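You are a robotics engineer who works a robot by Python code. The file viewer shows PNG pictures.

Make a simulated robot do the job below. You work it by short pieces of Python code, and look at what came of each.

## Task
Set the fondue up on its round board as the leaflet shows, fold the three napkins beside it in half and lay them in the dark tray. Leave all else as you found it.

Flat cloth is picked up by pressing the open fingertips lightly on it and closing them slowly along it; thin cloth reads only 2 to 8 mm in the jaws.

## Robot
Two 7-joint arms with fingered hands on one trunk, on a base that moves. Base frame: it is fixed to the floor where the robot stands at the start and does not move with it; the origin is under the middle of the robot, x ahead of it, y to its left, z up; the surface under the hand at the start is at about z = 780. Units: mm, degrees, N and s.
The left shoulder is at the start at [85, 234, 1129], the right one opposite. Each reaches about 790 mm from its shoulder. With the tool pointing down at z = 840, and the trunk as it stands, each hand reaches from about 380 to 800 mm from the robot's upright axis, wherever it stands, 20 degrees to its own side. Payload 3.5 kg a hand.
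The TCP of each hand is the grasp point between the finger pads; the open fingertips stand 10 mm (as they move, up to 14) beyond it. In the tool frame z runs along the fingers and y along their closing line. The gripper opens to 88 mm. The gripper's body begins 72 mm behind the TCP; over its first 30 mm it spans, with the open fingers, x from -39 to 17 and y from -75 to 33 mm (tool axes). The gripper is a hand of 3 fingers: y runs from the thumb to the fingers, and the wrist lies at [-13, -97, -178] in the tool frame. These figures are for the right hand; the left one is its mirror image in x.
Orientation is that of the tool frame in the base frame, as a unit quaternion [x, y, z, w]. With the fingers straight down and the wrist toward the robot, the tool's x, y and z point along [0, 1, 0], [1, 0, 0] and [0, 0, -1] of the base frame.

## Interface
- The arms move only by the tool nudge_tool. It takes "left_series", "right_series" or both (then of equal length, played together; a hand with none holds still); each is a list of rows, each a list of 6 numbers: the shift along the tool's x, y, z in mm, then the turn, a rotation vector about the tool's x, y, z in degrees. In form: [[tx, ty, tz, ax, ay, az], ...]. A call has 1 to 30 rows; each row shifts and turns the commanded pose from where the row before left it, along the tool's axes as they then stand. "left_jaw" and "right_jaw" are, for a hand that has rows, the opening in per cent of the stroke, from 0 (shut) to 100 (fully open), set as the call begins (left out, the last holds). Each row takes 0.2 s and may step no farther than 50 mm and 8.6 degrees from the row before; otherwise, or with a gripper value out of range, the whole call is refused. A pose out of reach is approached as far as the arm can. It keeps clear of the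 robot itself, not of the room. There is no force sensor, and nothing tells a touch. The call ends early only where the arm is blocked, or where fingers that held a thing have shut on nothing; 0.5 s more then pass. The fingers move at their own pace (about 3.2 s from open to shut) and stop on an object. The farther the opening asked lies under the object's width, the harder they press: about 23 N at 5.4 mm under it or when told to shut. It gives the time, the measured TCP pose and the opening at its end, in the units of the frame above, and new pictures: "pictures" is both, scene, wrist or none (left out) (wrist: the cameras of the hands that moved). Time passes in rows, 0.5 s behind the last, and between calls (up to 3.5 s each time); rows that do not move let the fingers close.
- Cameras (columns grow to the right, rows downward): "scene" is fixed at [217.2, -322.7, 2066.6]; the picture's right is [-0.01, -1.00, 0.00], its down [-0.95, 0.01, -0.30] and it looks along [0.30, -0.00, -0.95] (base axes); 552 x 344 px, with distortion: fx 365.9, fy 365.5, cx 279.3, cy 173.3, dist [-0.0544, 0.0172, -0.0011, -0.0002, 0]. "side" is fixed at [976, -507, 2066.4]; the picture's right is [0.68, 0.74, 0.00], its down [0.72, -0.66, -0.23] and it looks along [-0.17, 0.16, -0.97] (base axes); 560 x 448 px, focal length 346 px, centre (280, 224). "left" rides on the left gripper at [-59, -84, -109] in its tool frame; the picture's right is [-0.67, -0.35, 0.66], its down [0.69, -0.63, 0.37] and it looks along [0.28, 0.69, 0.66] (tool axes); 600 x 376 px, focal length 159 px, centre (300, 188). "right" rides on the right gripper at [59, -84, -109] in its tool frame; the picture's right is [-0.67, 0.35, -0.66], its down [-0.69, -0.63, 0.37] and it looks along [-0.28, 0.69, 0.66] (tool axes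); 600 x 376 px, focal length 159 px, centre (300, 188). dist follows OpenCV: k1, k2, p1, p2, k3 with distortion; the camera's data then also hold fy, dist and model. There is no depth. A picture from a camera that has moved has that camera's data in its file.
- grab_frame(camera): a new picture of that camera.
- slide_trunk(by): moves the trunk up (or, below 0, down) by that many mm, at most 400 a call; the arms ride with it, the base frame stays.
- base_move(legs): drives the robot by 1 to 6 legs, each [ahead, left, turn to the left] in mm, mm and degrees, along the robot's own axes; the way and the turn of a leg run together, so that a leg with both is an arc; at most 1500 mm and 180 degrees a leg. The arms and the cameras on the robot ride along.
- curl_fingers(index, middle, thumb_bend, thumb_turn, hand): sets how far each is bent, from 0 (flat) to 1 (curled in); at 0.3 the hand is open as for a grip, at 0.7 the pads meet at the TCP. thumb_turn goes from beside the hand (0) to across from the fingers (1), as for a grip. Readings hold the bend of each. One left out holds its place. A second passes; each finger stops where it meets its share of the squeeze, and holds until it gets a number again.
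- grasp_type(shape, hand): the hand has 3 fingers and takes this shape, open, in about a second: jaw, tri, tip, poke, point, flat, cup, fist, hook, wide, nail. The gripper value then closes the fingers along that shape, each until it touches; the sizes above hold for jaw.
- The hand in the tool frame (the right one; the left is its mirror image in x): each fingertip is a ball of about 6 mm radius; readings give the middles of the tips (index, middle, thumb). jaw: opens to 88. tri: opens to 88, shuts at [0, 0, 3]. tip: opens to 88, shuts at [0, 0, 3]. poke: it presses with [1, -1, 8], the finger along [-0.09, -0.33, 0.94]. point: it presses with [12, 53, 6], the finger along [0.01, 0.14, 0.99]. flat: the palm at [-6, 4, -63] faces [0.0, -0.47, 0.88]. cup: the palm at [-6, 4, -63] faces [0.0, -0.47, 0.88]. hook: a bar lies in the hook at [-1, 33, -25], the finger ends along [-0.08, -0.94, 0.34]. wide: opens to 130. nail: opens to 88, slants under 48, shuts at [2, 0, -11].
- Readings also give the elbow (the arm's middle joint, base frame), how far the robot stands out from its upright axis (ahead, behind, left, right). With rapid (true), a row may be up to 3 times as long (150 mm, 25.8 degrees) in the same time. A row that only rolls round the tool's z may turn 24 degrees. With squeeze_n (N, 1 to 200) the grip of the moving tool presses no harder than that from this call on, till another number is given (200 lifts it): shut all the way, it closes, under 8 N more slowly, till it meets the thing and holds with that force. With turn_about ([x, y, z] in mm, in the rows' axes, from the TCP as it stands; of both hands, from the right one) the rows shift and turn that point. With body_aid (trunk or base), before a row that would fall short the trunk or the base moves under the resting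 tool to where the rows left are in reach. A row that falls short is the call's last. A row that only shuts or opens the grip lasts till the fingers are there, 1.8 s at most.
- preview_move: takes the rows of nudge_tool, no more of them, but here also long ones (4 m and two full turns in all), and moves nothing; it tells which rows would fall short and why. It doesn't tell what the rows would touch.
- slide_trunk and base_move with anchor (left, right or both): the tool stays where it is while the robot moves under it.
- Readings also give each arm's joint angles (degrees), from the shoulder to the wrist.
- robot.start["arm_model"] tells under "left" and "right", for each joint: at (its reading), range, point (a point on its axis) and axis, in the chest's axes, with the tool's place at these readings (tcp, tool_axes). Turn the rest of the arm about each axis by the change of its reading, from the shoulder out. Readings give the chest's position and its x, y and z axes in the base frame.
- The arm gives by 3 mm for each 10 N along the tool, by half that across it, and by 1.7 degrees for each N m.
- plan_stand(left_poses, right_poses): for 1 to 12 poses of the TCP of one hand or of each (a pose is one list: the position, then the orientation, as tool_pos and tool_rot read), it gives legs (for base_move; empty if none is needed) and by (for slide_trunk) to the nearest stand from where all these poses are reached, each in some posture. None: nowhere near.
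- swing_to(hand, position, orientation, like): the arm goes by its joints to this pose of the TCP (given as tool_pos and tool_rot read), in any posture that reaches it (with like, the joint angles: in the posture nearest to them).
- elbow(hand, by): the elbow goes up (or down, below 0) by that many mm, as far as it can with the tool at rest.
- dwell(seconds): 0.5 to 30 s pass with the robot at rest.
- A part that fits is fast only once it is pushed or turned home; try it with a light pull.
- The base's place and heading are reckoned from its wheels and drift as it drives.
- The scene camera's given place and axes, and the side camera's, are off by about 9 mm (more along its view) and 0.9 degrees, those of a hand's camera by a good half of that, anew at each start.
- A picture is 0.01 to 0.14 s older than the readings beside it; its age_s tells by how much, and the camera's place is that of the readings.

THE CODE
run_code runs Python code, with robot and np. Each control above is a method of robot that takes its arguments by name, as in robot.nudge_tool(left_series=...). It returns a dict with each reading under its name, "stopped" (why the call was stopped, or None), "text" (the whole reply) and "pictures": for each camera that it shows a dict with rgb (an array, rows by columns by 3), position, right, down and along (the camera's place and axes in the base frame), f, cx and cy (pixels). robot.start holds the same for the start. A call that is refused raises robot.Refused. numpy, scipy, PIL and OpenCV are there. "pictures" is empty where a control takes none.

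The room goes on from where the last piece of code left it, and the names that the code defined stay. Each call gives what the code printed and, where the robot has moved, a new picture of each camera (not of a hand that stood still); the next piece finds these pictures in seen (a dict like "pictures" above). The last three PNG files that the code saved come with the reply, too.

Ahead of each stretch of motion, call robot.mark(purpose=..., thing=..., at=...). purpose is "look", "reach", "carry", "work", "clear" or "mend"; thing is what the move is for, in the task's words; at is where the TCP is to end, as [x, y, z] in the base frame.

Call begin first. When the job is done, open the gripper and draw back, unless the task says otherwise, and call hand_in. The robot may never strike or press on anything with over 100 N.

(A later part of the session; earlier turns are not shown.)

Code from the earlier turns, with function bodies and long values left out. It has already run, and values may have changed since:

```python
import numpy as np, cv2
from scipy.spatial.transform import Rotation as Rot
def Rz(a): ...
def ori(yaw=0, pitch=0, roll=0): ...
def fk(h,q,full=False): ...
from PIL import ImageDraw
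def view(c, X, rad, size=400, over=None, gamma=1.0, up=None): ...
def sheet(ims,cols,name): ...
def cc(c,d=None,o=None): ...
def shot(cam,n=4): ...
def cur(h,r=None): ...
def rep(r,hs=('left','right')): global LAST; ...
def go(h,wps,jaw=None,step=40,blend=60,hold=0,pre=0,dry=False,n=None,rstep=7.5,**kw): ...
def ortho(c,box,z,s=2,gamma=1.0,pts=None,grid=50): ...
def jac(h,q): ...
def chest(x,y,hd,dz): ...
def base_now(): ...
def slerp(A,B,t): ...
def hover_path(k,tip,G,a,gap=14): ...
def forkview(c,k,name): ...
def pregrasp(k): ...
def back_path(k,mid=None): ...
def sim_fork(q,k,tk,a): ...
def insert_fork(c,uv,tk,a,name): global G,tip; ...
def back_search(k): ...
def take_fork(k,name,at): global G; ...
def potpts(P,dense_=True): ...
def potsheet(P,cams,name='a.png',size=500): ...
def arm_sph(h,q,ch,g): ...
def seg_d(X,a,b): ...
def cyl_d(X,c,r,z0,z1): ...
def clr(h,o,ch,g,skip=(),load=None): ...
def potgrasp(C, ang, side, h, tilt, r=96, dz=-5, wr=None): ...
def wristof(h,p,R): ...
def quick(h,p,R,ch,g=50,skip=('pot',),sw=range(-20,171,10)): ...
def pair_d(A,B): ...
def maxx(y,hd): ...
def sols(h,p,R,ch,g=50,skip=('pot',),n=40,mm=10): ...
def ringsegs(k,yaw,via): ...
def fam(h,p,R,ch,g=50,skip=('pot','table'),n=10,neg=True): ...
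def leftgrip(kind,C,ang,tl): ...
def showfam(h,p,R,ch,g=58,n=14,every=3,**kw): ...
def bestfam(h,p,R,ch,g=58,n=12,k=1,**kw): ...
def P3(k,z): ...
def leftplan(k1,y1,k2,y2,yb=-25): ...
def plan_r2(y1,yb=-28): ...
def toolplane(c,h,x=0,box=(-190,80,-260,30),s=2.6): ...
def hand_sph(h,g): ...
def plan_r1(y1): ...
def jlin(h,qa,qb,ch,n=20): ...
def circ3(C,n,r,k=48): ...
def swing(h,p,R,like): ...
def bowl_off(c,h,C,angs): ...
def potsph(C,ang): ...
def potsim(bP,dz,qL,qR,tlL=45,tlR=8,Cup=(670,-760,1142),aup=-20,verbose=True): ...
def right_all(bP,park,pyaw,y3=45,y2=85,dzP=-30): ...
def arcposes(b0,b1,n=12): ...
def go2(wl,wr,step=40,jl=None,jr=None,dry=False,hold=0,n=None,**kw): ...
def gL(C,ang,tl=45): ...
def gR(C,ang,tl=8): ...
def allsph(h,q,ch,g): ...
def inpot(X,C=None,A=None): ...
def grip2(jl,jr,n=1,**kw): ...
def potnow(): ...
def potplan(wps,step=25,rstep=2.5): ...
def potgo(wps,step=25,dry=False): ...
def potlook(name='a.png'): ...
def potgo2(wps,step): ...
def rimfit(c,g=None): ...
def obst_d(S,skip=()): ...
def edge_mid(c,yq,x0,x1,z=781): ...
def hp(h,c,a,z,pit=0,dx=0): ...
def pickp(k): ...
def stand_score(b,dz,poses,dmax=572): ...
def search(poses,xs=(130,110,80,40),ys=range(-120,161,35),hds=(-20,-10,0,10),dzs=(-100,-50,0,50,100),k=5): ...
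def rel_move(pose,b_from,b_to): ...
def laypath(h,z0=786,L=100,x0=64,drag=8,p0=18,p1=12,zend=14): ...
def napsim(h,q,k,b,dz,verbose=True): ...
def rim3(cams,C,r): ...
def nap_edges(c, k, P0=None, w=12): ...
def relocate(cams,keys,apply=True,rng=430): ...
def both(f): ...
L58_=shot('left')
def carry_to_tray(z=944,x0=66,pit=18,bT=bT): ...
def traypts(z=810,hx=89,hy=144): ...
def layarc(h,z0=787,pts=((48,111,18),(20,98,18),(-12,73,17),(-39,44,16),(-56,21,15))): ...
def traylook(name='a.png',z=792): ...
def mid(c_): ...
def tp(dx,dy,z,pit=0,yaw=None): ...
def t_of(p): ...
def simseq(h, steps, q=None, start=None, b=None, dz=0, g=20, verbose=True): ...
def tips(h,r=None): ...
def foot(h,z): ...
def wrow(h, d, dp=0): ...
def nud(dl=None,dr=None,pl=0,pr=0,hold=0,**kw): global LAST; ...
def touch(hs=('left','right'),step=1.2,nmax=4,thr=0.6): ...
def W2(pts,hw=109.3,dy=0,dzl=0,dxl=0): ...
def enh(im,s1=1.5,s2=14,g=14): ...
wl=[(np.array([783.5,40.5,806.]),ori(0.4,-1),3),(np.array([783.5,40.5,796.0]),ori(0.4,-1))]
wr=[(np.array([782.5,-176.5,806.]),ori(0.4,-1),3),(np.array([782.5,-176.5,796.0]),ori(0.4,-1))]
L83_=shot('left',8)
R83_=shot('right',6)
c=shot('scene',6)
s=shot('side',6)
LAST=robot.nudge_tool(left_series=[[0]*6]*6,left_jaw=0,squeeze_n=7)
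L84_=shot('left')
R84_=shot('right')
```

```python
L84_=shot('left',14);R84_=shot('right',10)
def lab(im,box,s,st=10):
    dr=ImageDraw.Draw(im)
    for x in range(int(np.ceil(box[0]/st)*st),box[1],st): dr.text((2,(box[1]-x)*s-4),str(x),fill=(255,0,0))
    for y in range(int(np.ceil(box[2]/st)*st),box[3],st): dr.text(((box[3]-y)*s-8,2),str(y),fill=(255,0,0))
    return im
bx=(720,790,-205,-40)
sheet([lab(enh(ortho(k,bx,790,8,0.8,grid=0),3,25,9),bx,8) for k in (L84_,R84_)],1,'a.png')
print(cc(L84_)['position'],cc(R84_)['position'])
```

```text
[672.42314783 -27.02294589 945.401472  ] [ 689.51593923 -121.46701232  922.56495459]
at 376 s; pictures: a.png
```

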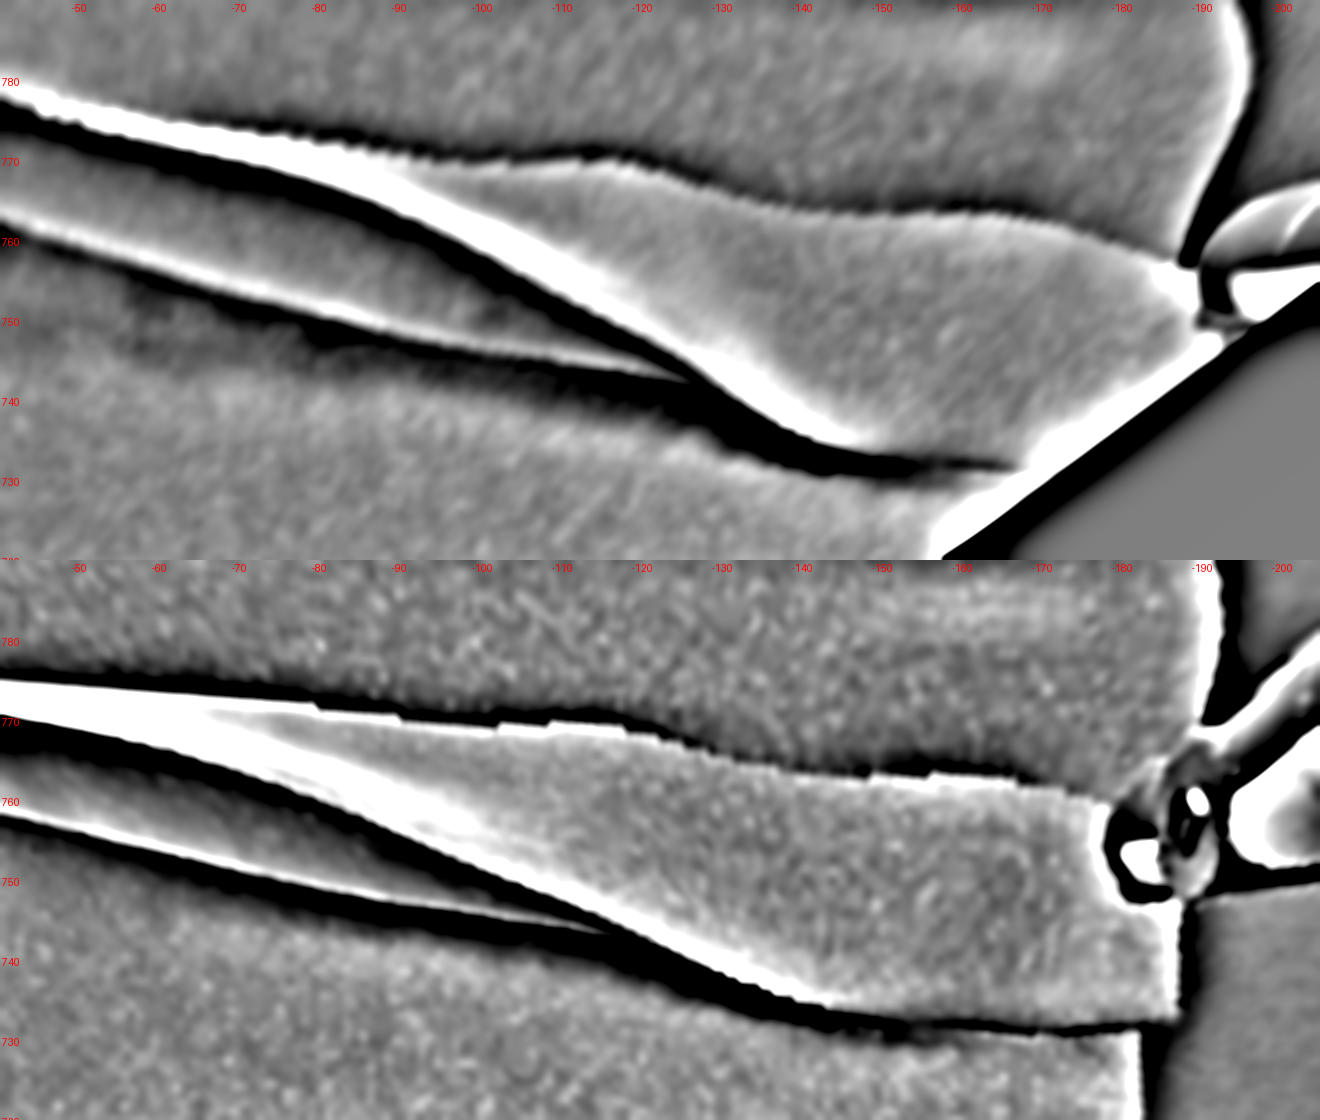

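```python
r=go2([(np.array([797,24,876.]),ori(6,8))],[(np.array([752,-160,822.]),ori(4,3))],step=14,jr=36,hold=1)
L85_=shot('left',8);R85_=shot('right',6)
sheet([view(L85_,[765,-70,815],130,800,gamma=0.7)[0],view(R85_,[755,-135,800],80,800,gamma=0.7)[0]],2,'b.png')
bx=(710,810,-205,-40)
sheet([lab(ortho(k,bx,795,7,0.8,grid=10),bx,7) for k in (L85_,R85_)],1,'a.png'); print(cc(L85_)['position'],cc(R85_)['position'])
```

```text
t 377.7 stopped: None
left [797.2  23.1 875.9] ypr [ 5.9  8.4 -0.1] gap 0.0 q [74.2, 18.0, -46.5, 65.7, 44.8, -97.6, 97.1] elbow [536.0, 255.0, 1008.0]
right [ 751.6 -160.   821.6] ypr [ 4.1  3.  -0.2] gap 36.5 q [53.9, 16.6, -13.1, 72.5, 44.2, -83.1, 33.3] elbow [379.0, -236.0, 925.0]
[701.72821544 -48.40054353 969.48536327] [ 662.18504699 -109.82735342  928.12536565]
at 378 s; pictures: scene, right, left, side, b.png, a.png
```

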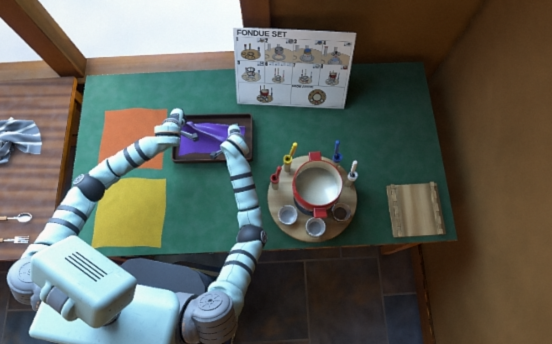

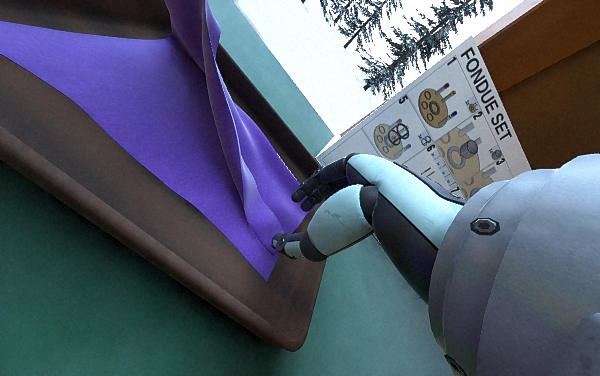

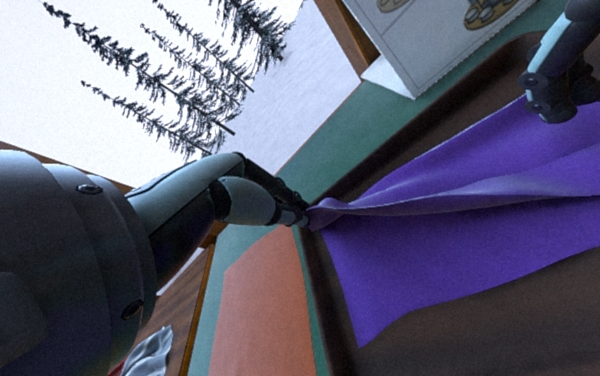

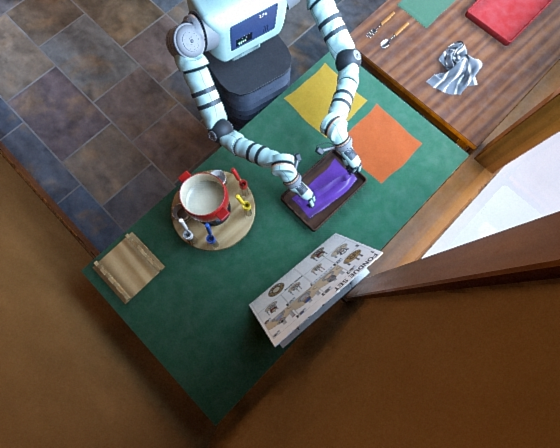

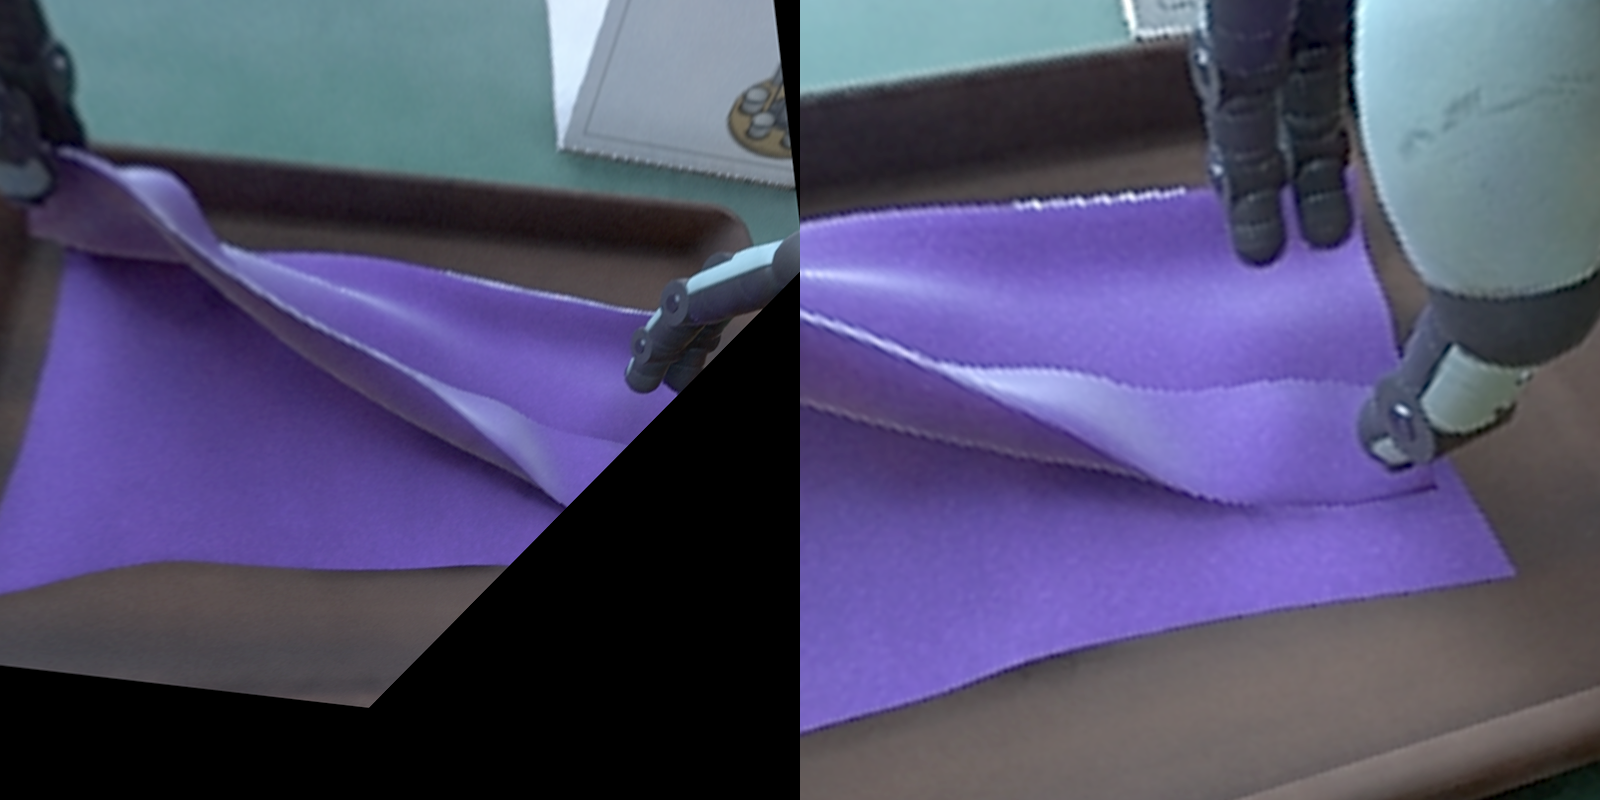

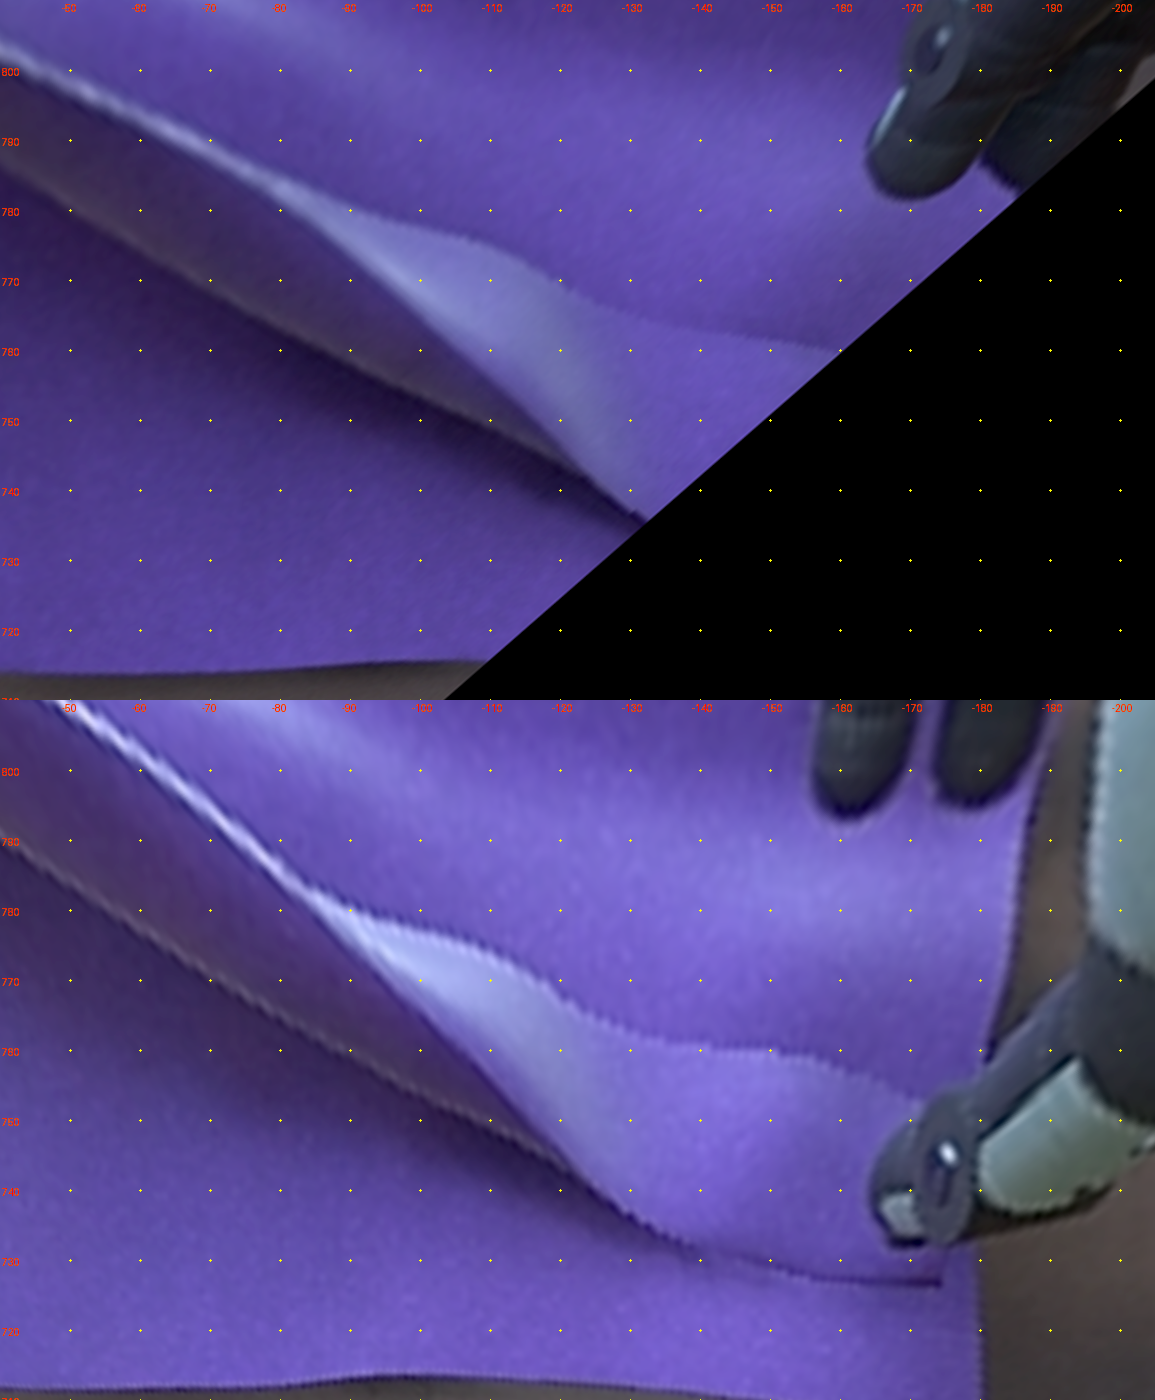

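```python
robot.mark(purpose='mend',thing='purple napkin',at=[751,-163,800])
r=go('right',[(np.array([754,-135,832.]),ori(0,8),10),(np.array([755,-114,826.]),ori(-3,10),5),(np.array([755,-112,803.5]),ori(-3,10))],step=14,hold=1)
R86_=shot('right')
sheet([view(R86_,[750,-125,800],70,800,gamma=0.7,over=[tips('right')])[0]],1,'b.png'); print(tips('right').round(1))
```

```text
t 379.5 stopped: None
right [ 755.3 -112.1  804.5] ypr [-2.8 10.1  0.3] gap 36.5 q [51.1, 13.3, -21.4, 75.3, 28.9, -75.1, 48.1] elbow [369.0, -218.0, 908.0]
[[ 779.4 -108.2  805.6]
 [ 779.1 -122.5  805.4]
 [ 730.7 -110.6  798.6]]
at 380 s; pictures: scene, right, side, b.png
```

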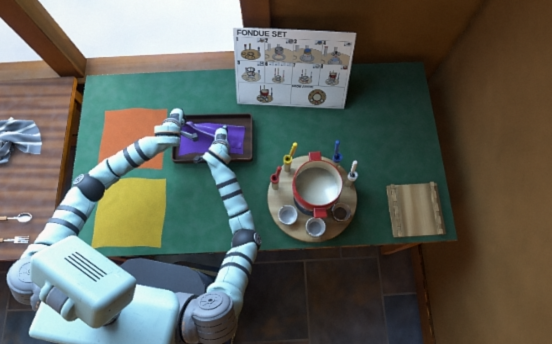

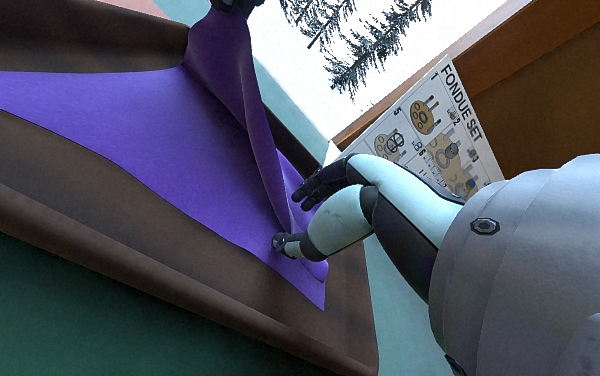

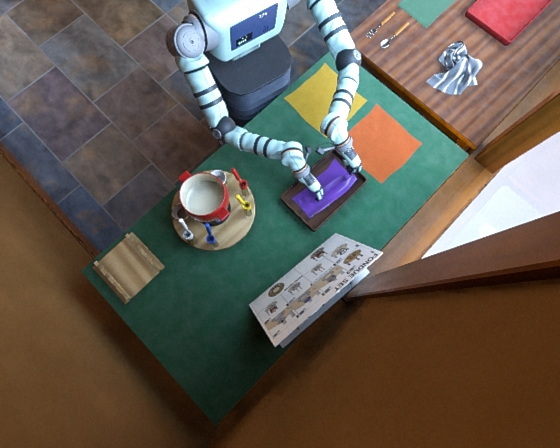

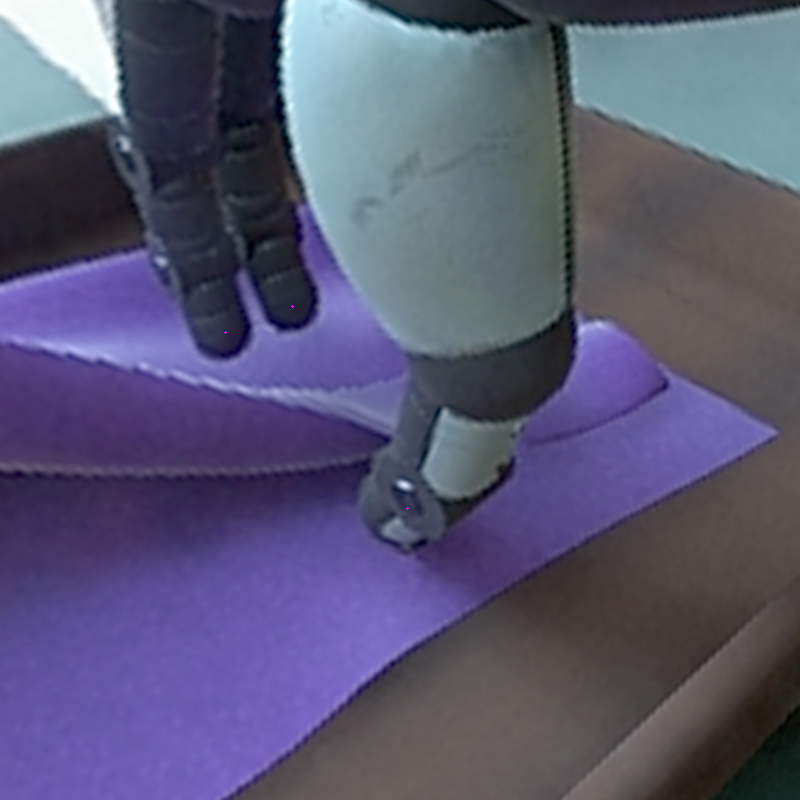

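```python
LAST=robot.nudge_tool(right_series=[wrow('right',[0,0,-1.3])]*3,right_jaw=14/88*100); print(tips('right').round(1))
z=cur('right')[0][2]-(tips('right')[2,2]-795.8)
r=go('right',[(np.array([755,-136,z]),ori(-3,10)),(np.array([753,-160,z]),ori(-3,10))],step=7,hold=1); print(tips('right').round(1))
R87_=shot('right'); L87_=shot('left')
sheet([view(R87_,[750,-145,800],60,800,gamma=0.7,over=[tips('right')])[0],view(L87_,[760,-120,800],80,800,gamma=0.7)[0]],2,'b.png')
```

```text
[[ 769.3 -107.7  800.2]
 [ 769.5 -121.4  800.4]
 [ 742.  -110.7  796.9]]
t 383.0 stopped: None
right [ 752.  -160.1  799.4] ypr [-3.3 10.  -0.2] gap 11.6 q [49.2, 17.9, -19.2, 76.1, 32.3, -73.0, 43.9] elbow [358.0, -243.0, 907.0]
[[ 766.  -155.8  797.6]
 [ 764.6 -171.7  798.8]
 [ 738.8 -159.5  794. ]]
at 383 s; pictures: scene, right, side, b.png
```

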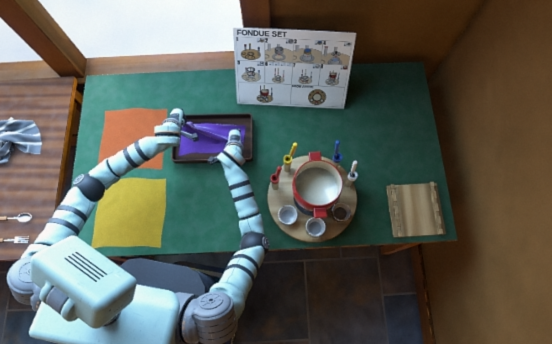

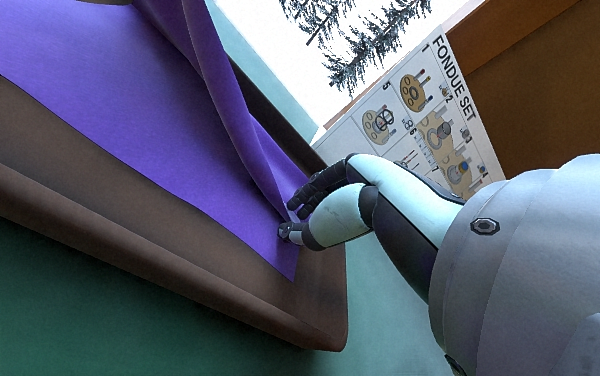

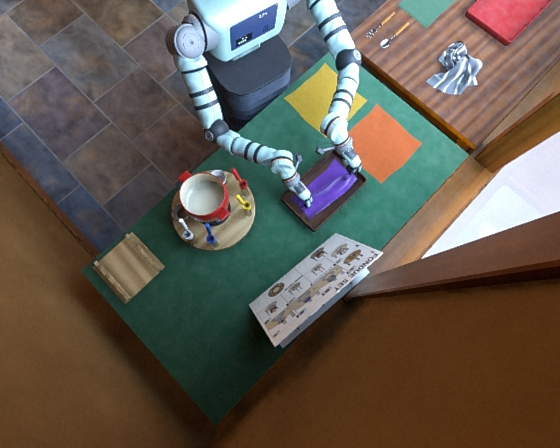

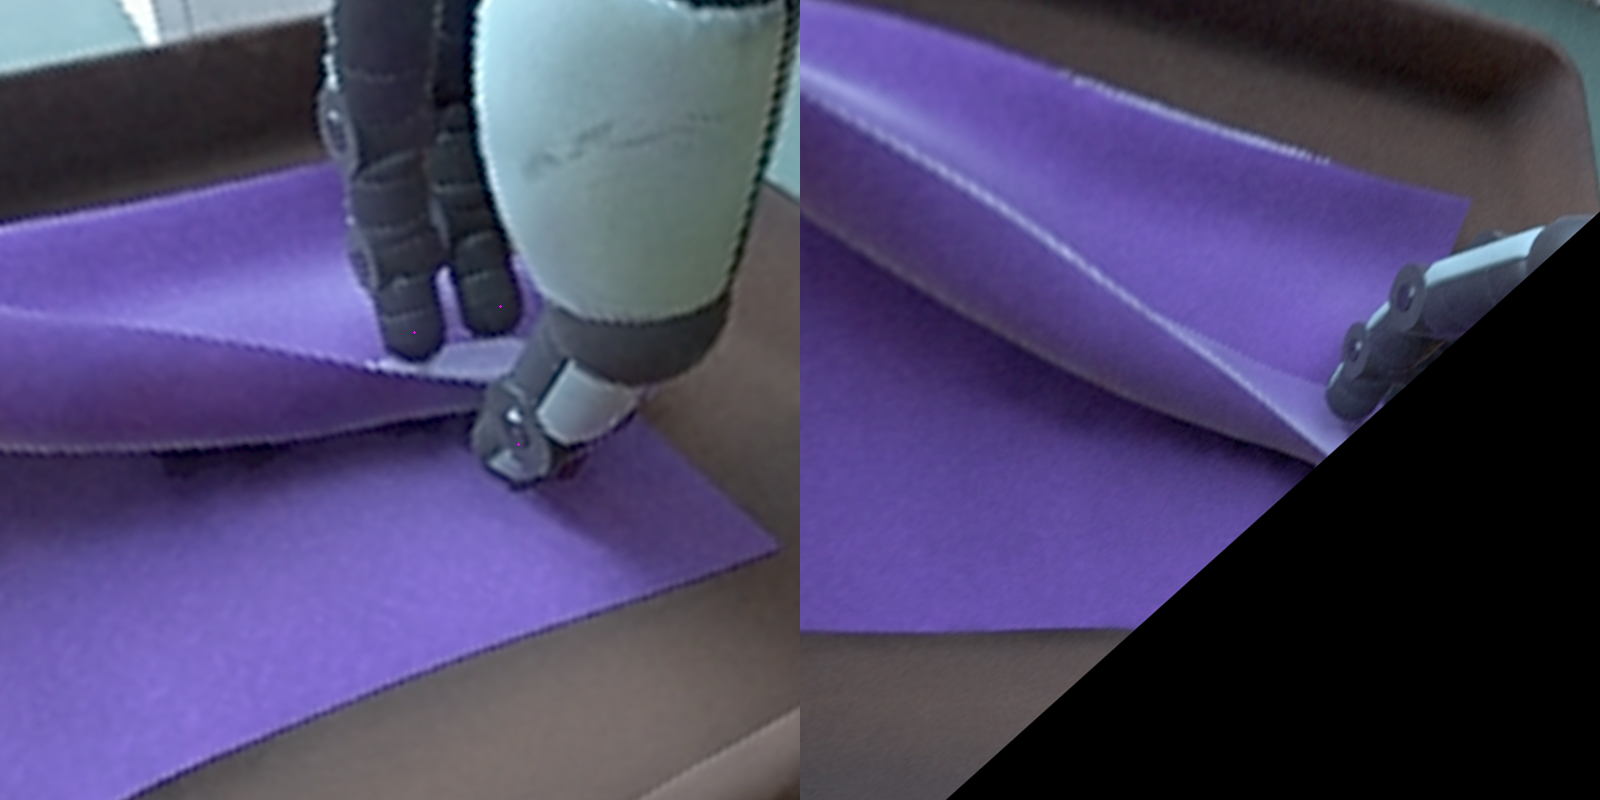

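```python
LAST=robot.nudge_tool(right_series=[wrow('right',[0,-1,1.2])]+[[0]*6]*3,right_jaw=0,squeeze_n=7); rep(LAST,('right',)); print(LAST['right_fingertips'])
r=go2([(np.array([795,30,880.]),ori(3,10)),(np.array([790,36,890.]),ori(0,12))],[(np.array([762,-168,835.]),ori(-2,10)),(np.array([790,-175,890.]),ori(0,12))],step=18,hold=1)
L88_=shot('left');R88_=shot('right');S88_=shot('side',6)
sheet([view(k,[790,-70,850],150,700,gamma=0.6)[0] for k in (L88_,R88_)],2,'a.png')
sheet([view(S88_,[790,-70,860],170,800,gamma=0.8)[0]],1,'b.png')
```

```text
t 384.2 stopped: None
right [ 752.2 -160.9  800.5] ypr [-3.3  9.9 -0.2] gap 0.0 q [49.2, 18.0, -19.1, 76.1, 32.5, -73.2, 43.8] elbow [359.0, -244.0, 908.0]
[[4.5, 3.0, 4.2], [-10.1, 2.8, 2.9], [-1.2, -9.1, 3.7]]
t 386.4 stopped: None
left [789.5  36.1 890. ] ypr [ 0.  11.9  0.1] gap 0.0 q [71.7, 24.1, -48.0, 76.6, 45.1, -96.2, 94.7] elbow [539.0, 290.0, 1005.0]
right [ 790.4 -174.5  890.1] ypr [-0.1 12.3  0.1] gap 0.0 q [59.7, 20.5, -15.0, 72.1, 41.9, -77.7, 38.0] elbow [397.0, -251.0, 955.0]
at 386 s; pictures: scene, right, left, side, a.png, b.png
```

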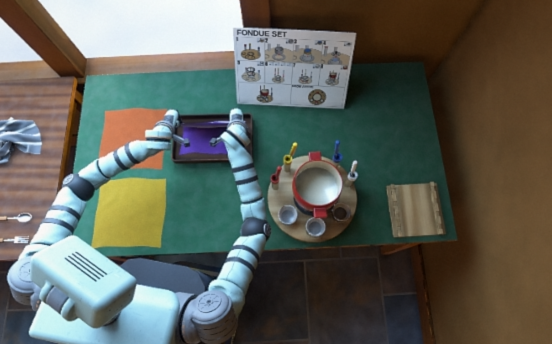

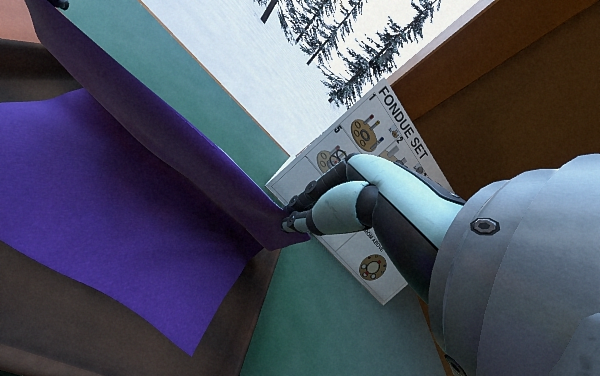

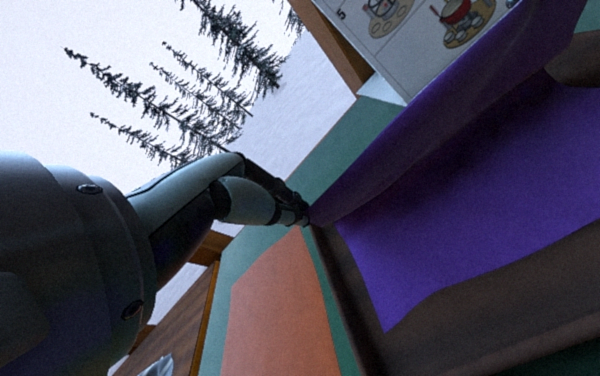

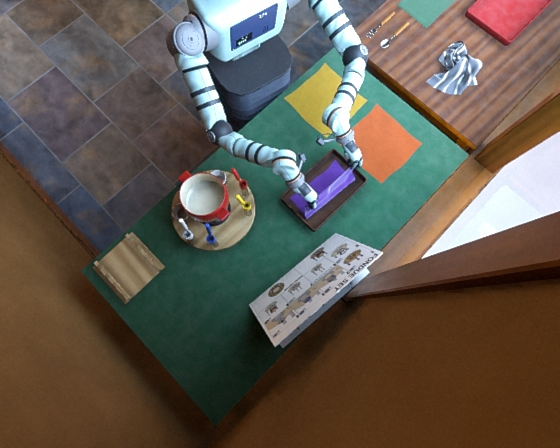

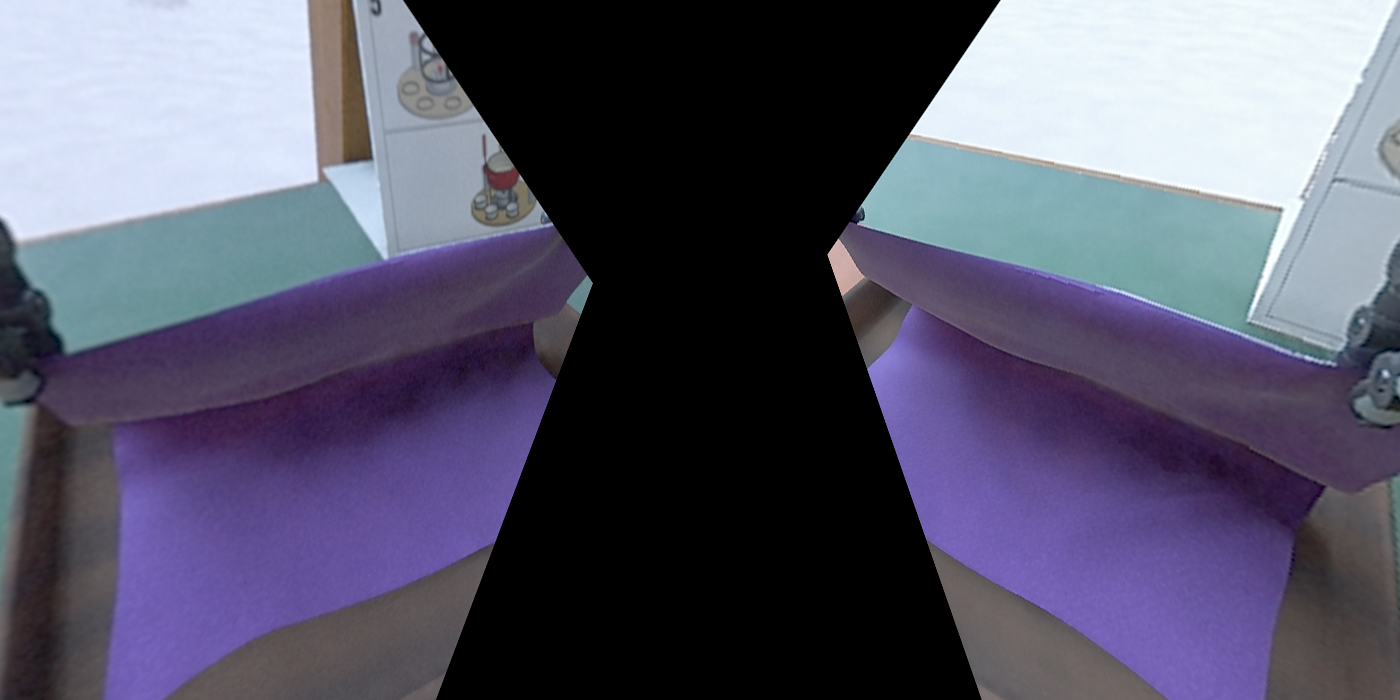

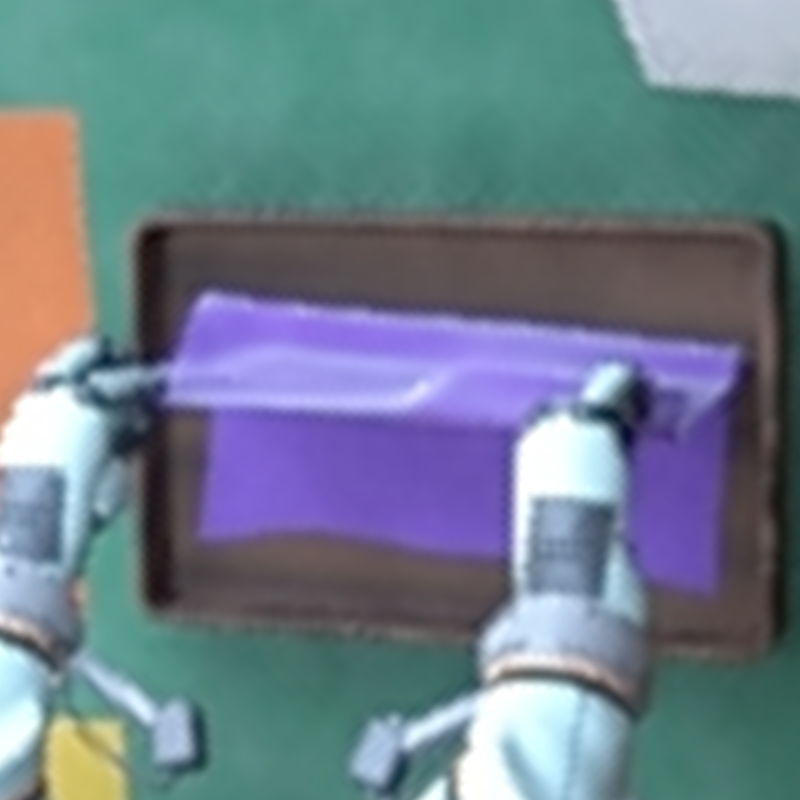

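```python
print(L58_['rd']['robot x, y, heading'],L58_['rd']['left_joint angles'],L58_['rd']['right_joint angles'])
def P2(h,x,yc,z,pit,hw=106,a=0): return hp_(h,(x,yc),a,z,pit,hw)
def hp_(h,c,a,z,pit,hw,dx=0):
    v=Rz(a).apply([dx,hw if h=='left' else -hw,0]); return np.array([c[0]+v[0],c[1]+v[1],z]),ori(a,pit)
for bP in [(-80,20,-5),(-80,-10,0)]:
  for h in('left','right'):
    print(bP,h)
    b0=base_now(); c0=rel_move((np.array([490,-52,0.]),Rz(0)),bP,b0); a0=b0[2]-bP[2]
    simseq(h,[('lift',[hp_(h,(750,-68),a0/2,960,20,106),hp_(h,c0[0],a0,1043,26,106)]),('base','base',bP),('back',[P2(h,405,-52,1020,14),P2(h,400,-52,995,12)]),
      ('lay',[P2(h,500,-52,890,8),P2(h,598,-52,800,2)]),('drag',[P2(h,635,-52,790,0)]),('mid',[P2(h,570,-52,830,0),P2(h,510,-52,790,0,111)]),('up',[P2(h,530,-52,940,10,111)])])
  print(c0[0].round())
```

```text
[-3.6, 24.7, -8.5] [49.8, 28.6, -49.8, 106.1, 50.8, -114.0, 108.5] [33.6, 17.0, -18.8, 104.3, 41.5, -101.2, 55.2]
(-80, 20, -5) left
   lift q [68, 30, -35, 118, 59, -135, 108] elb [513, 341, 1002] | elb min z 1002 y 300..340 | marg [98, 47, 99, 26, 105, 29, 64] | min|j6| 97 d 370..510 {'fred': 247, 'fyel': 285, 'board': 295, 'pot': 334}
   base tcp [ 490.   54. 1043.] {'fred': 294, 'fyel': 352, 'pot': 378, 'board': 384}
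   back q [47, -10, -16, 128, 74, -192, 116] elb [185, 145, 888] | elb min z 887 y 132..298 | marg [103, 11, 113, 16, 81, -29, 45] | min|j6| 138 d 322..366 {'fred': 329, 'board': 376, 'fyel': 391, 'pot': 392}
   lay q [55, -3, 0, 66, 143, -274, 178] elb [230, 175, 915] | elb min z 875 y 163..216 | marg [110, 17, 125, 17, 21, -110, -6] | min|j6| 184 d 326..537 {'board': 263, 'fred': 273, 'pot': 334, 'fyel': 337}
   drag q [65, -1, 4, 47, 148, -284, 182] elb [263, 167, 958] | elb min z 921 y 166..173 | marg [105, 21, 143, 45, 16, -120, -10] | min|j6| 275 d 546..578 {'board': 260, 'fred': 265, 'fyel': 323, 'pot': 332}
   mid q [40, -3, -9, 91, 136, -258, 172] elb [170, 192, 862] | elb min z 862 y 168..191 | marg [106, 20, 138, 49, 17, -117, -8] | min|j6| 257 d 465..571 {'board': 261, 'fred': 266, 'fyel': 325, 'pot': 332}
   up q [53, 2, -9, 101, 128, -239, 163] elb [229, 196, 906] | elb min z 863 y 192..195 | marg [106, 20, 137, 43, 29, -93, 0] | min|j6| 239 d 434..462 {'board': 283, 'fred': 295, 'pot': 354, 'stand': 363}
(-80, 20, -5) right
   lift q [54, 16, -8, 119, 45, -120, 63] elb [366, -228, 923] | elb min z 923 y -257..-227 | marg [111, 39, 132, 25, 119, 44, 109] | min|j6| 79 d 364..519 {'fred': 32, 'board': 81, 'fyel': 87, 'pot': 95}
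   base tcp [ 490. -158. 1043.] {'board': 96, 'fred': 113, 'pot': 149, 'stand': 159, 'fyel': 165}
   back q [46, -4, -1, 132, 61, -159, 73] elb [165, -191, 883] | elb min z 882 y -273..-181 | marg [112, 18, 139, 12, 102, 2, 99] | min|j6| 122 d 307..359 {'fred': 128, 'board': 178, 'pot': 199, 'fyel': 202}
   lay q [58, 15, -20, 63, 38, -78, 46] elb [220, -266, 941] | elb min z 879 y -286..-204 | marg [110, 22, 127, 13, 103, 8, 99] | min|j6| 78 d 313..547 {'fred': 91, 'board': 104, 'pot': 145, 'fyel': 151}
   drag q [70, 12, -21, 39, 38, -66, 38] elb [252, -237, 988] | elb min z 948 y -261..-236 | marg [100, 35, 126, 37, 126, 88, 127] | min|j6| 65 d 555..590 {'fred': 81, 'board': 101, 'pot': 138, 'fyel': 140}
   mid q [43, 17, -19, 90, 41, -95, 54] elb [158, -291, 884] | elb min z 884 y -290..-243 | marg [102, 36, 126, 42, 122, 69, 118] | min|j6| 69 d 470..582 {'fred': 82, 'board': 93, 'pot': 138, 'fyel': 143}
   up q [53, 17, -11, 100, 47, -112, 59] elb [200, -284, 922] | elb min z 885 y -290..-283 | marg [109, 40, 129, 44, 117, 52, 113] | min|j6| 96 d 438..467 {'board': 94, 'fred': 97, 'pot': 161, 'fyel': 167}
[673. -30.   0.]
(-80, -10, 0) left
   lift q [70, 32, -38, 117, 58, -126, 103] elb [518, 343, 1015] | elb min z 1004 y 301..343 | marg [98, 48, 99, 27, 106, 38, 69] | min|j6| 97 d 378..510 {'fred': 251, 'fyel': 287, 'board': 296, 'pot': 336}
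   base tcp [ 490.   54. 1043.] {'fred': 287, 'fyel': 346, 'pot': 374, 'board': 381}
   back q [65, 29, -38, 128, 95, -162, 137] elb [263, 300, 987] | elb min z 987 y 288..304 | marg [100, 50, 109, 16, 67, 1, 33] | min|j6| 129 d 327..373 {'fred': 329, 'board': 376, 'fyel': 390, 'pot': 391}
   lay q [68, 20, -46, 62, 47, -78, 72] elb [268, 250, 980] | elb min z 950 y 249..302 | marg [102, 43, 101, 17, 74, 2, 40] | min|j6| 78 d 331..549 {'board': 263, 'fred': 273, 'pot': 333, 'fyel': 337}
   drag q [76, 13, -47, 39, 49, -66, 60] elb [283, 203, 1009] | elb min z 984 y 203..242 | marg [94, 36, 100, 37, 115, 88, 102] | min|j6| 65 d 557..590 {'board': 259, 'fred': 265, 'fyel': 322, 'pot': 331}
   mid q [56, 26, -46, 89, 49, -95, 86] elb [233, 297, 939] | elb min z 939 y 214..296 | marg [96, 38, 100, 42, 112, 69, 86] | min|j6| 69 d 475..583 {'board': 260, 'fred': 266, 'fyel': 325, 'pot': 331}
   up q [66, 29, -38, 99, 57, -112, 91] elb [264, 298, 988] | elb min z 941 y 297..300 | marg [104, 49, 101, 45, 107, 52, 81] | min|j6| 96 d 445..472 {'board': 283, 'fred': 295, 'pot': 353, 'stand': 363}
(-80, -10, 0) right
   lift q [52, 13, -6, 123, 44, -126, 65] elb [360, -219, 914] | elb min z 914 y -253..-218 | marg [111, 36, 132, 21, 120, 38, 107] | min|j6| 79 d 348..519 {'fred': 32, 'board': 81, 'fyel': 88, 'pot': 96}
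   base tcp [ 490. -158. 1043.] {'board': 97, 'fred': 105, 'fyel': 151, 'pot': 156}
   back q [45, -10, 1, 135, 54, -162, 70] elb [169, -170, 880] | elb min z 880 y -268..-160 | marg [111, 12, 141, 9, 110, 0, 102] | min|j6| 129 d 292..343 {'fred': 127, 'board': 163, 'pot': 199, 'fyel': 202}
   lay q [54, 17, -17, 70, 36, -84, 51] elb [229, -284, 925] | elb min z 870 y -296..-183 | marg [107, 16, 130, 10, 110, 5, 101] | min|j6| 83 d 298..529 {'fred': 90, 'board': 103, 'pot': 140, 'fyel': 151}
   drag q [63, 15, -19, 50, 37, -73, 45] elb [259, -263, 963] | elb min z 931 y -280..-262 | marg [107, 38, 128, 48, 127, 82, 122] | min|j6| 73 d 538..572 {'fred': 80, 'board': 101, 'pot': 131, 'fyel': 140}
   mid q [39, 17, -16, 94, 39, -99, 58] elb [168, -304, 874] | elb min z 873 y -304..-266 | marg [105, 39, 129, 50, 123, 65, 114] | min|j6| 76 d 453..565 {'fred': 82, 'board': 93, 'pot': 132, 'fyel': 142}
   up q [50, 16, -9, 104, 46, -117, 63] elb [215, -288, 910] | elb min z 874 y -303..-288 | marg [106, 39, 131, 40, 118, 47, 109] | min|j6| 100 d 421..450 {'board': 94, 'fred': 96, 'pot': 161, 'fyel': 167}
[666. -49.   0.]
at 386 s; pictures: none, as the robot has not moved
```

```python
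def anch(h,q,start,b0,b1,dz=0):
    ch=chest(*b0,dz); dp=fk(h,q)[0]-ch[1].T@(start[0]-ch[0])
    for i in range(1,13):
        ch=chest(*(np.array(b0)+(np.array(b1)-b0)*i/12),dz); ptl=ch[1].T@(start[0]-ch[0])+dp; Rt=ch[1].T@start[1].as_matrix()
        for k in range(3):
            J,P,p_,R_=jac(h,q); e=np.r_[(ptl-p_)/1000,Rot.from_matrix(Rt@R_.T).as_rotvec()]; q=q+np.degrees(J.T@np.linalg.solve(J@J.T+1e-6*np.eye(6),e))
    return q
YC=-50
for bA,bB in [((-195,20,-5),(-70,10,-5)),((-150,0,-3),(-75,0,-3))]:
  for h in('left','right'):
    print(bA,h)
    b0=base_now(); c0=rel_move((np.array([405,YC,0.]),Rz(0)),bA,b0); a0=b0[2]-bA[2]
    q,st,b,_=simseq(h,[('lift',[hp_(h,(750,-62),a0/2,960,20,106),hp_(h,c0[0],a0,1043,30,106)]),('base','base',bA),('lay',[P2(h,398,YC,1000,26),P2(h,440,YC,960,18),P2(h,520,YC,872,10)])])
    q=anch(h,q,st,bA,bB)
    simseq(h,[('lay',[P2(h,598,YC,800,2)]),('drag',[P2(h,635,YC,790,0)]),('mid',[P2(h,570,YC,830,0),P2(h,510,YC,790,0,111)]),('up',[P2(h,530,YC,940,10,111)])],q=q,start=st,b=bB)
  print(c0[0].round())
```

```text
(-195, 20, -5) left
   lift q [69, 34, -39, 114, 50, -122, 103] elb [517, 355, 1015] | elb min z 1004 y 301..355 | marg [98, 48, 99, 30, 114, 42, 69] | min|j6| 98 d 387..510 {'fred': 252, 'fyel': 287, 'board': 296, 'pot': 336}
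   base tcp [ 405.   56. 1043.] {'fred': 290, 'fyel': 347, 'pot': 378, 'board': 380}
   lay q [72, 27, -48, 68, 46, -81, 79] elb [188, 274, 1012] | elb min z 998 y 274..320 | marg [98, 50, 99, 30, 114, 42, 69] | min|j6| 80 d 386..538 {'board': 306, 'fred': 311, 'pot': 355, 'stand': 372}
   lay q [65, 28, -49, 72, 49, -83, 81] elb [295, 280, 978] | elb min z 964 y 280..321 | marg [105, 51, 98, 41, 113, 58, 74] | min|j6| 83 d 428..524 {'board': 267, 'fred': 277, 'pot': 336, 'fyel': 342}
   drag q [70, 23, -49, 55, 51, -74, 71] elb [307, 246, 995] | elb min z 980 y 245..274 | marg [100, 46, 98, 53, 113, 83, 93] | min|j6| 73 d 532..565 {'board': 262, 'fred': 267, 'fyel': 325, 'pot': 334}
   mid q [55, 33, -49, 96, 52, -99, 95] elb [265, 322, 947] | elb min z 946 y 252..321 | marg [100, 47, 98, 48, 109, 65, 77] | min|j6| 76 d 451..558 {'board': 263, 'fred': 268, 'fyel': 327, 'pot': 334}
   up q [65, 36, -41, 105, 62, -116, 101] elb [296, 321, 999] | elb min z 948 y 321..324 | marg [105, 56, 98, 39, 102, 48, 71] | min|j6| 99 d 420..449 {'board': 285, 'fred': 297, 'pot': 356, 'stand': 365}
(-195, 20, -5) right
   lift q [54, 18, -11, 114, 38, -107, 59] elb [367, -237, 928] | elb min z 927 y -254..-236 | marg [111, 41, 132, 30, 122, 57, 113] | min|j6| 79 d 385..519 {'fred': 32, 'board': 83, 'fyel': 88, 'pot': 95}
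   base tcp [ 405. -156. 1043.] {'board': 102, 'fred': 117, 'pot': 151, 'stand': 163, 'fyel': 165}
   lay q [64, 16, -18, 63, 36, -76, 45] elb [123, -263, 968] | elb min z 913 y -288..-262 | marg [106, 39, 129, 30, 125, 57, 113] | min|j6| 76 d 384..549 {'board': 115, 'fred': 120, 'pot': 173, 'fyel': 189}
   lay q [57, 14, -20, 66, 37, -81, 48] elb [224, -271, 932] | elb min z 888 y -291..-271 | marg [111, 37, 127, 44, 126, 63, 115] | min|j6| 81 d 436..538 {'fred': 95, 'board': 107, 'pot': 148, 'fyel': 155}
   drag q [67, 12, -21, 45, 37, -70, 41] elb [255, -248, 975] | elb min z 939 y -267..-247 | marg [103, 35, 126, 43, 127, 85, 125] | min|j6| 69 d 547..581 {'fred': 83, 'board': 103, 'pot': 137, 'fyel': 142}
   mid q [42, 15, -19, 92, 39, -97, 56] elb [162, -293, 878] | elb min z 877 y -292..-252 | marg [105, 35, 127, 47, 123, 67, 116] | min|j6| 73 d 462..574 {'fred': 84, 'board': 95, 'pot': 137, 'fyel': 144}
   up q [52, 14, -11, 102, 46, -114, 60] elb [207, -281, 915] | elb min z 878 y -292..-281 | marg [108, 37, 128, 42, 118, 50, 112] | min|j6| 98 d 430..459 {'board': 96, 'fred': 99, 'pot': 163, 'fyel': 169}
[703. -31.   0.]
(-150, 0, -3) left
   lift q [66, 33, -37, 124, 55, -132, 107] elb [509, 355, 997] | elb min z 996 y 301..355 | marg [98, 48, 99, 20, 109, 32, 65] | min|j6| 97 d 347..510 {'fred': 253, 'fyel': 287, 'board': 296, 'pot': 336}
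   base tcp [ 405.   56. 1043.] {'fred': 305, 'fyel': 368, 'board': 388, 'pot': 389}
   lay q [67, 30, -46, 82, 47, -89, 84] elb [212, 291, 993] | elb min z 981 y 291..318 | marg [103, 53, 101, 20, 109, 32, 64] | min|j6| 89 d 346..498 {'board': 306, 'fred': 311, 'pot': 355, 'stand': 372}
   lay q [66, 26, -49, 69, 49, -81, 78] elb [284, 270, 981] | elb min z 965 y 269..315 | marg [104, 49, 98, 44, 114, 61, 77] | min|j6| 80 d 437..534 {'board': 267, 'fred': 277, 'pot': 336, 'fyel': 341}
   drag q [73, 20, -49, 49, 51, -70, 67] elb [297, 231, 1001] | elb min z 984 y 230..263 | marg [97, 43, 98, 47, 113, 85, 96] | min|j6| 70 d 542..575 {'board': 261, 'fred': 267, 'fyel': 325, 'pot': 334}
   mid q [56, 31, -49, 93, 51, -97, 92] elb [253, 314, 948] | elb min z 947 y 239..314 | marg [99, 44, 98, 51, 110, 67, 80] | min|j6| 73 d 461..568 {'board': 263, 'fred': 268, 'fyel': 327, 'pot': 334}
   up q [66, 34, -41, 103, 61, -113, 97] elb [283, 316, 1000] | elb min z 950 y 315..317 | marg [104, 54, 98, 41, 103, 51, 75] | min|j6| 97 d 430..458 {'board': 285, 'fred': 297, 'pot': 356, 'stand': 365}
(-150, 0, -3) right
   lift q [50, 14, -10, 126, 39, -120, 64] elb [352, -220, 906] | elb min z 906 y -253..-220 | marg [111, 37, 132, 18, 122, 44, 108] | min|j6| 79 d 336..519 {'fred': 32, 'board': 81, 'fyel': 88, 'pot': 96}
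   base tcp [ 405. -156. 1043.] {'board': 104, 'fred': 122, 'pot': 168, 'fyel': 173}
   lay q [55, 17, -17, 81, 36, -89, 53] elb [148, -288, 929] | elb min z 890 y -293..-283 | marg [112, 37, 130, 18, 124, 44, 108] | min|j6| 88 d 335..499 {'board': 115, 'fred': 119, 'pot': 173, 'fyel': 188}
   lay q [56, 15, -19, 67, 36, -82, 50] elb [226, -277, 931] | elb min z 887 y -296..-277 | marg [110, 38, 128, 44, 126, 63, 113] | min|j6| 81 d 434..536 {'fred': 95, 'board': 107, 'pot': 146, 'fyel': 154}
   drag q [66, 13, -20, 46, 37, -71, 43] elb [257, -254, 972] | elb min z 937 y -273..-253 | marg [104, 36, 127, 44, 127, 84, 123] | min|j6| 70 d 545..579 {'fred': 82, 'board': 103, 'pot': 135, 'fyel': 142}
   mid q [41, 16, -18, 92, 39, -98, 57] elb [165, -299, 877] | elb min z 877 y -298..-259 | marg [106, 37, 127, 49, 123, 66, 115] | min|j6| 73 d 459..572 {'fred': 84, 'board': 95, 'pot': 135, 'fyel': 144}
   up q [52, 15, -11, 103, 46, -115, 62] elb [210, -286, 914] | elb min z 878 y -298..-285 | marg [108, 38, 129, 41, 118, 49, 110] | min|j6| 98 d 428..457 {'board': 96, 'fred': 99, 'pot': 163, 'fyel': 169}
[656. -26.   0.]
at 386 s; pictures: none, as the robot has not moved
```

```python
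bA=(-160,5,-3); bB=(-65,0,-3); b0=base_now(); c0=rel_move((np.array([405,YC,0.]),Rz(0)),bA,b0); a0=b0[2]-bA[2]; print(c0[0],a0)
robot.mark(purpose='mend',thing='purple napkin',at=[405,56,1043])
wl,wr=both(lambda h:[hp_(h,(745,-62),a0/2,965,21,105.3),hp_(h,c0[0],a0,1045,30,105.3)])
r=go2(wl,wr,step=25,hold=1)
L89_=shot('left');R89_=shot('right');S89_=shot('side',6)
sheet([view(k,[670,-30,930],200,700,gamma=0.6)[0] for k in (L89_,R89_)],2,'a.png')
sheet([view(S89_,[690,-40,930],190,800,gamma=0.8)[0]],1,'b.png')
```

```text
[665.72028661 -32.19388848   0.        ] -7.475960256500233
t 388.8 stopped: None
left [ 679.7   72.7 1044.8] ypr [-7.6 29.9 -0.1] gap 0.0 q [66.8, 32.9, -37.3, 121.4, 53.3, -128.6, 105.4] elbow [537.0, 344.0, 1002.0]
right [ 651.7 -137.  1045.5] ypr [-7.4 30.1  0. ] gap 0.0 q [51.0, 15.9, -10.5, 123.6, 39.8, -117.6, 64.0] elbow [368.0, -236.0, 912.0]
at 391 s; pictures: scene, right, left, side, a.png, b.png
```

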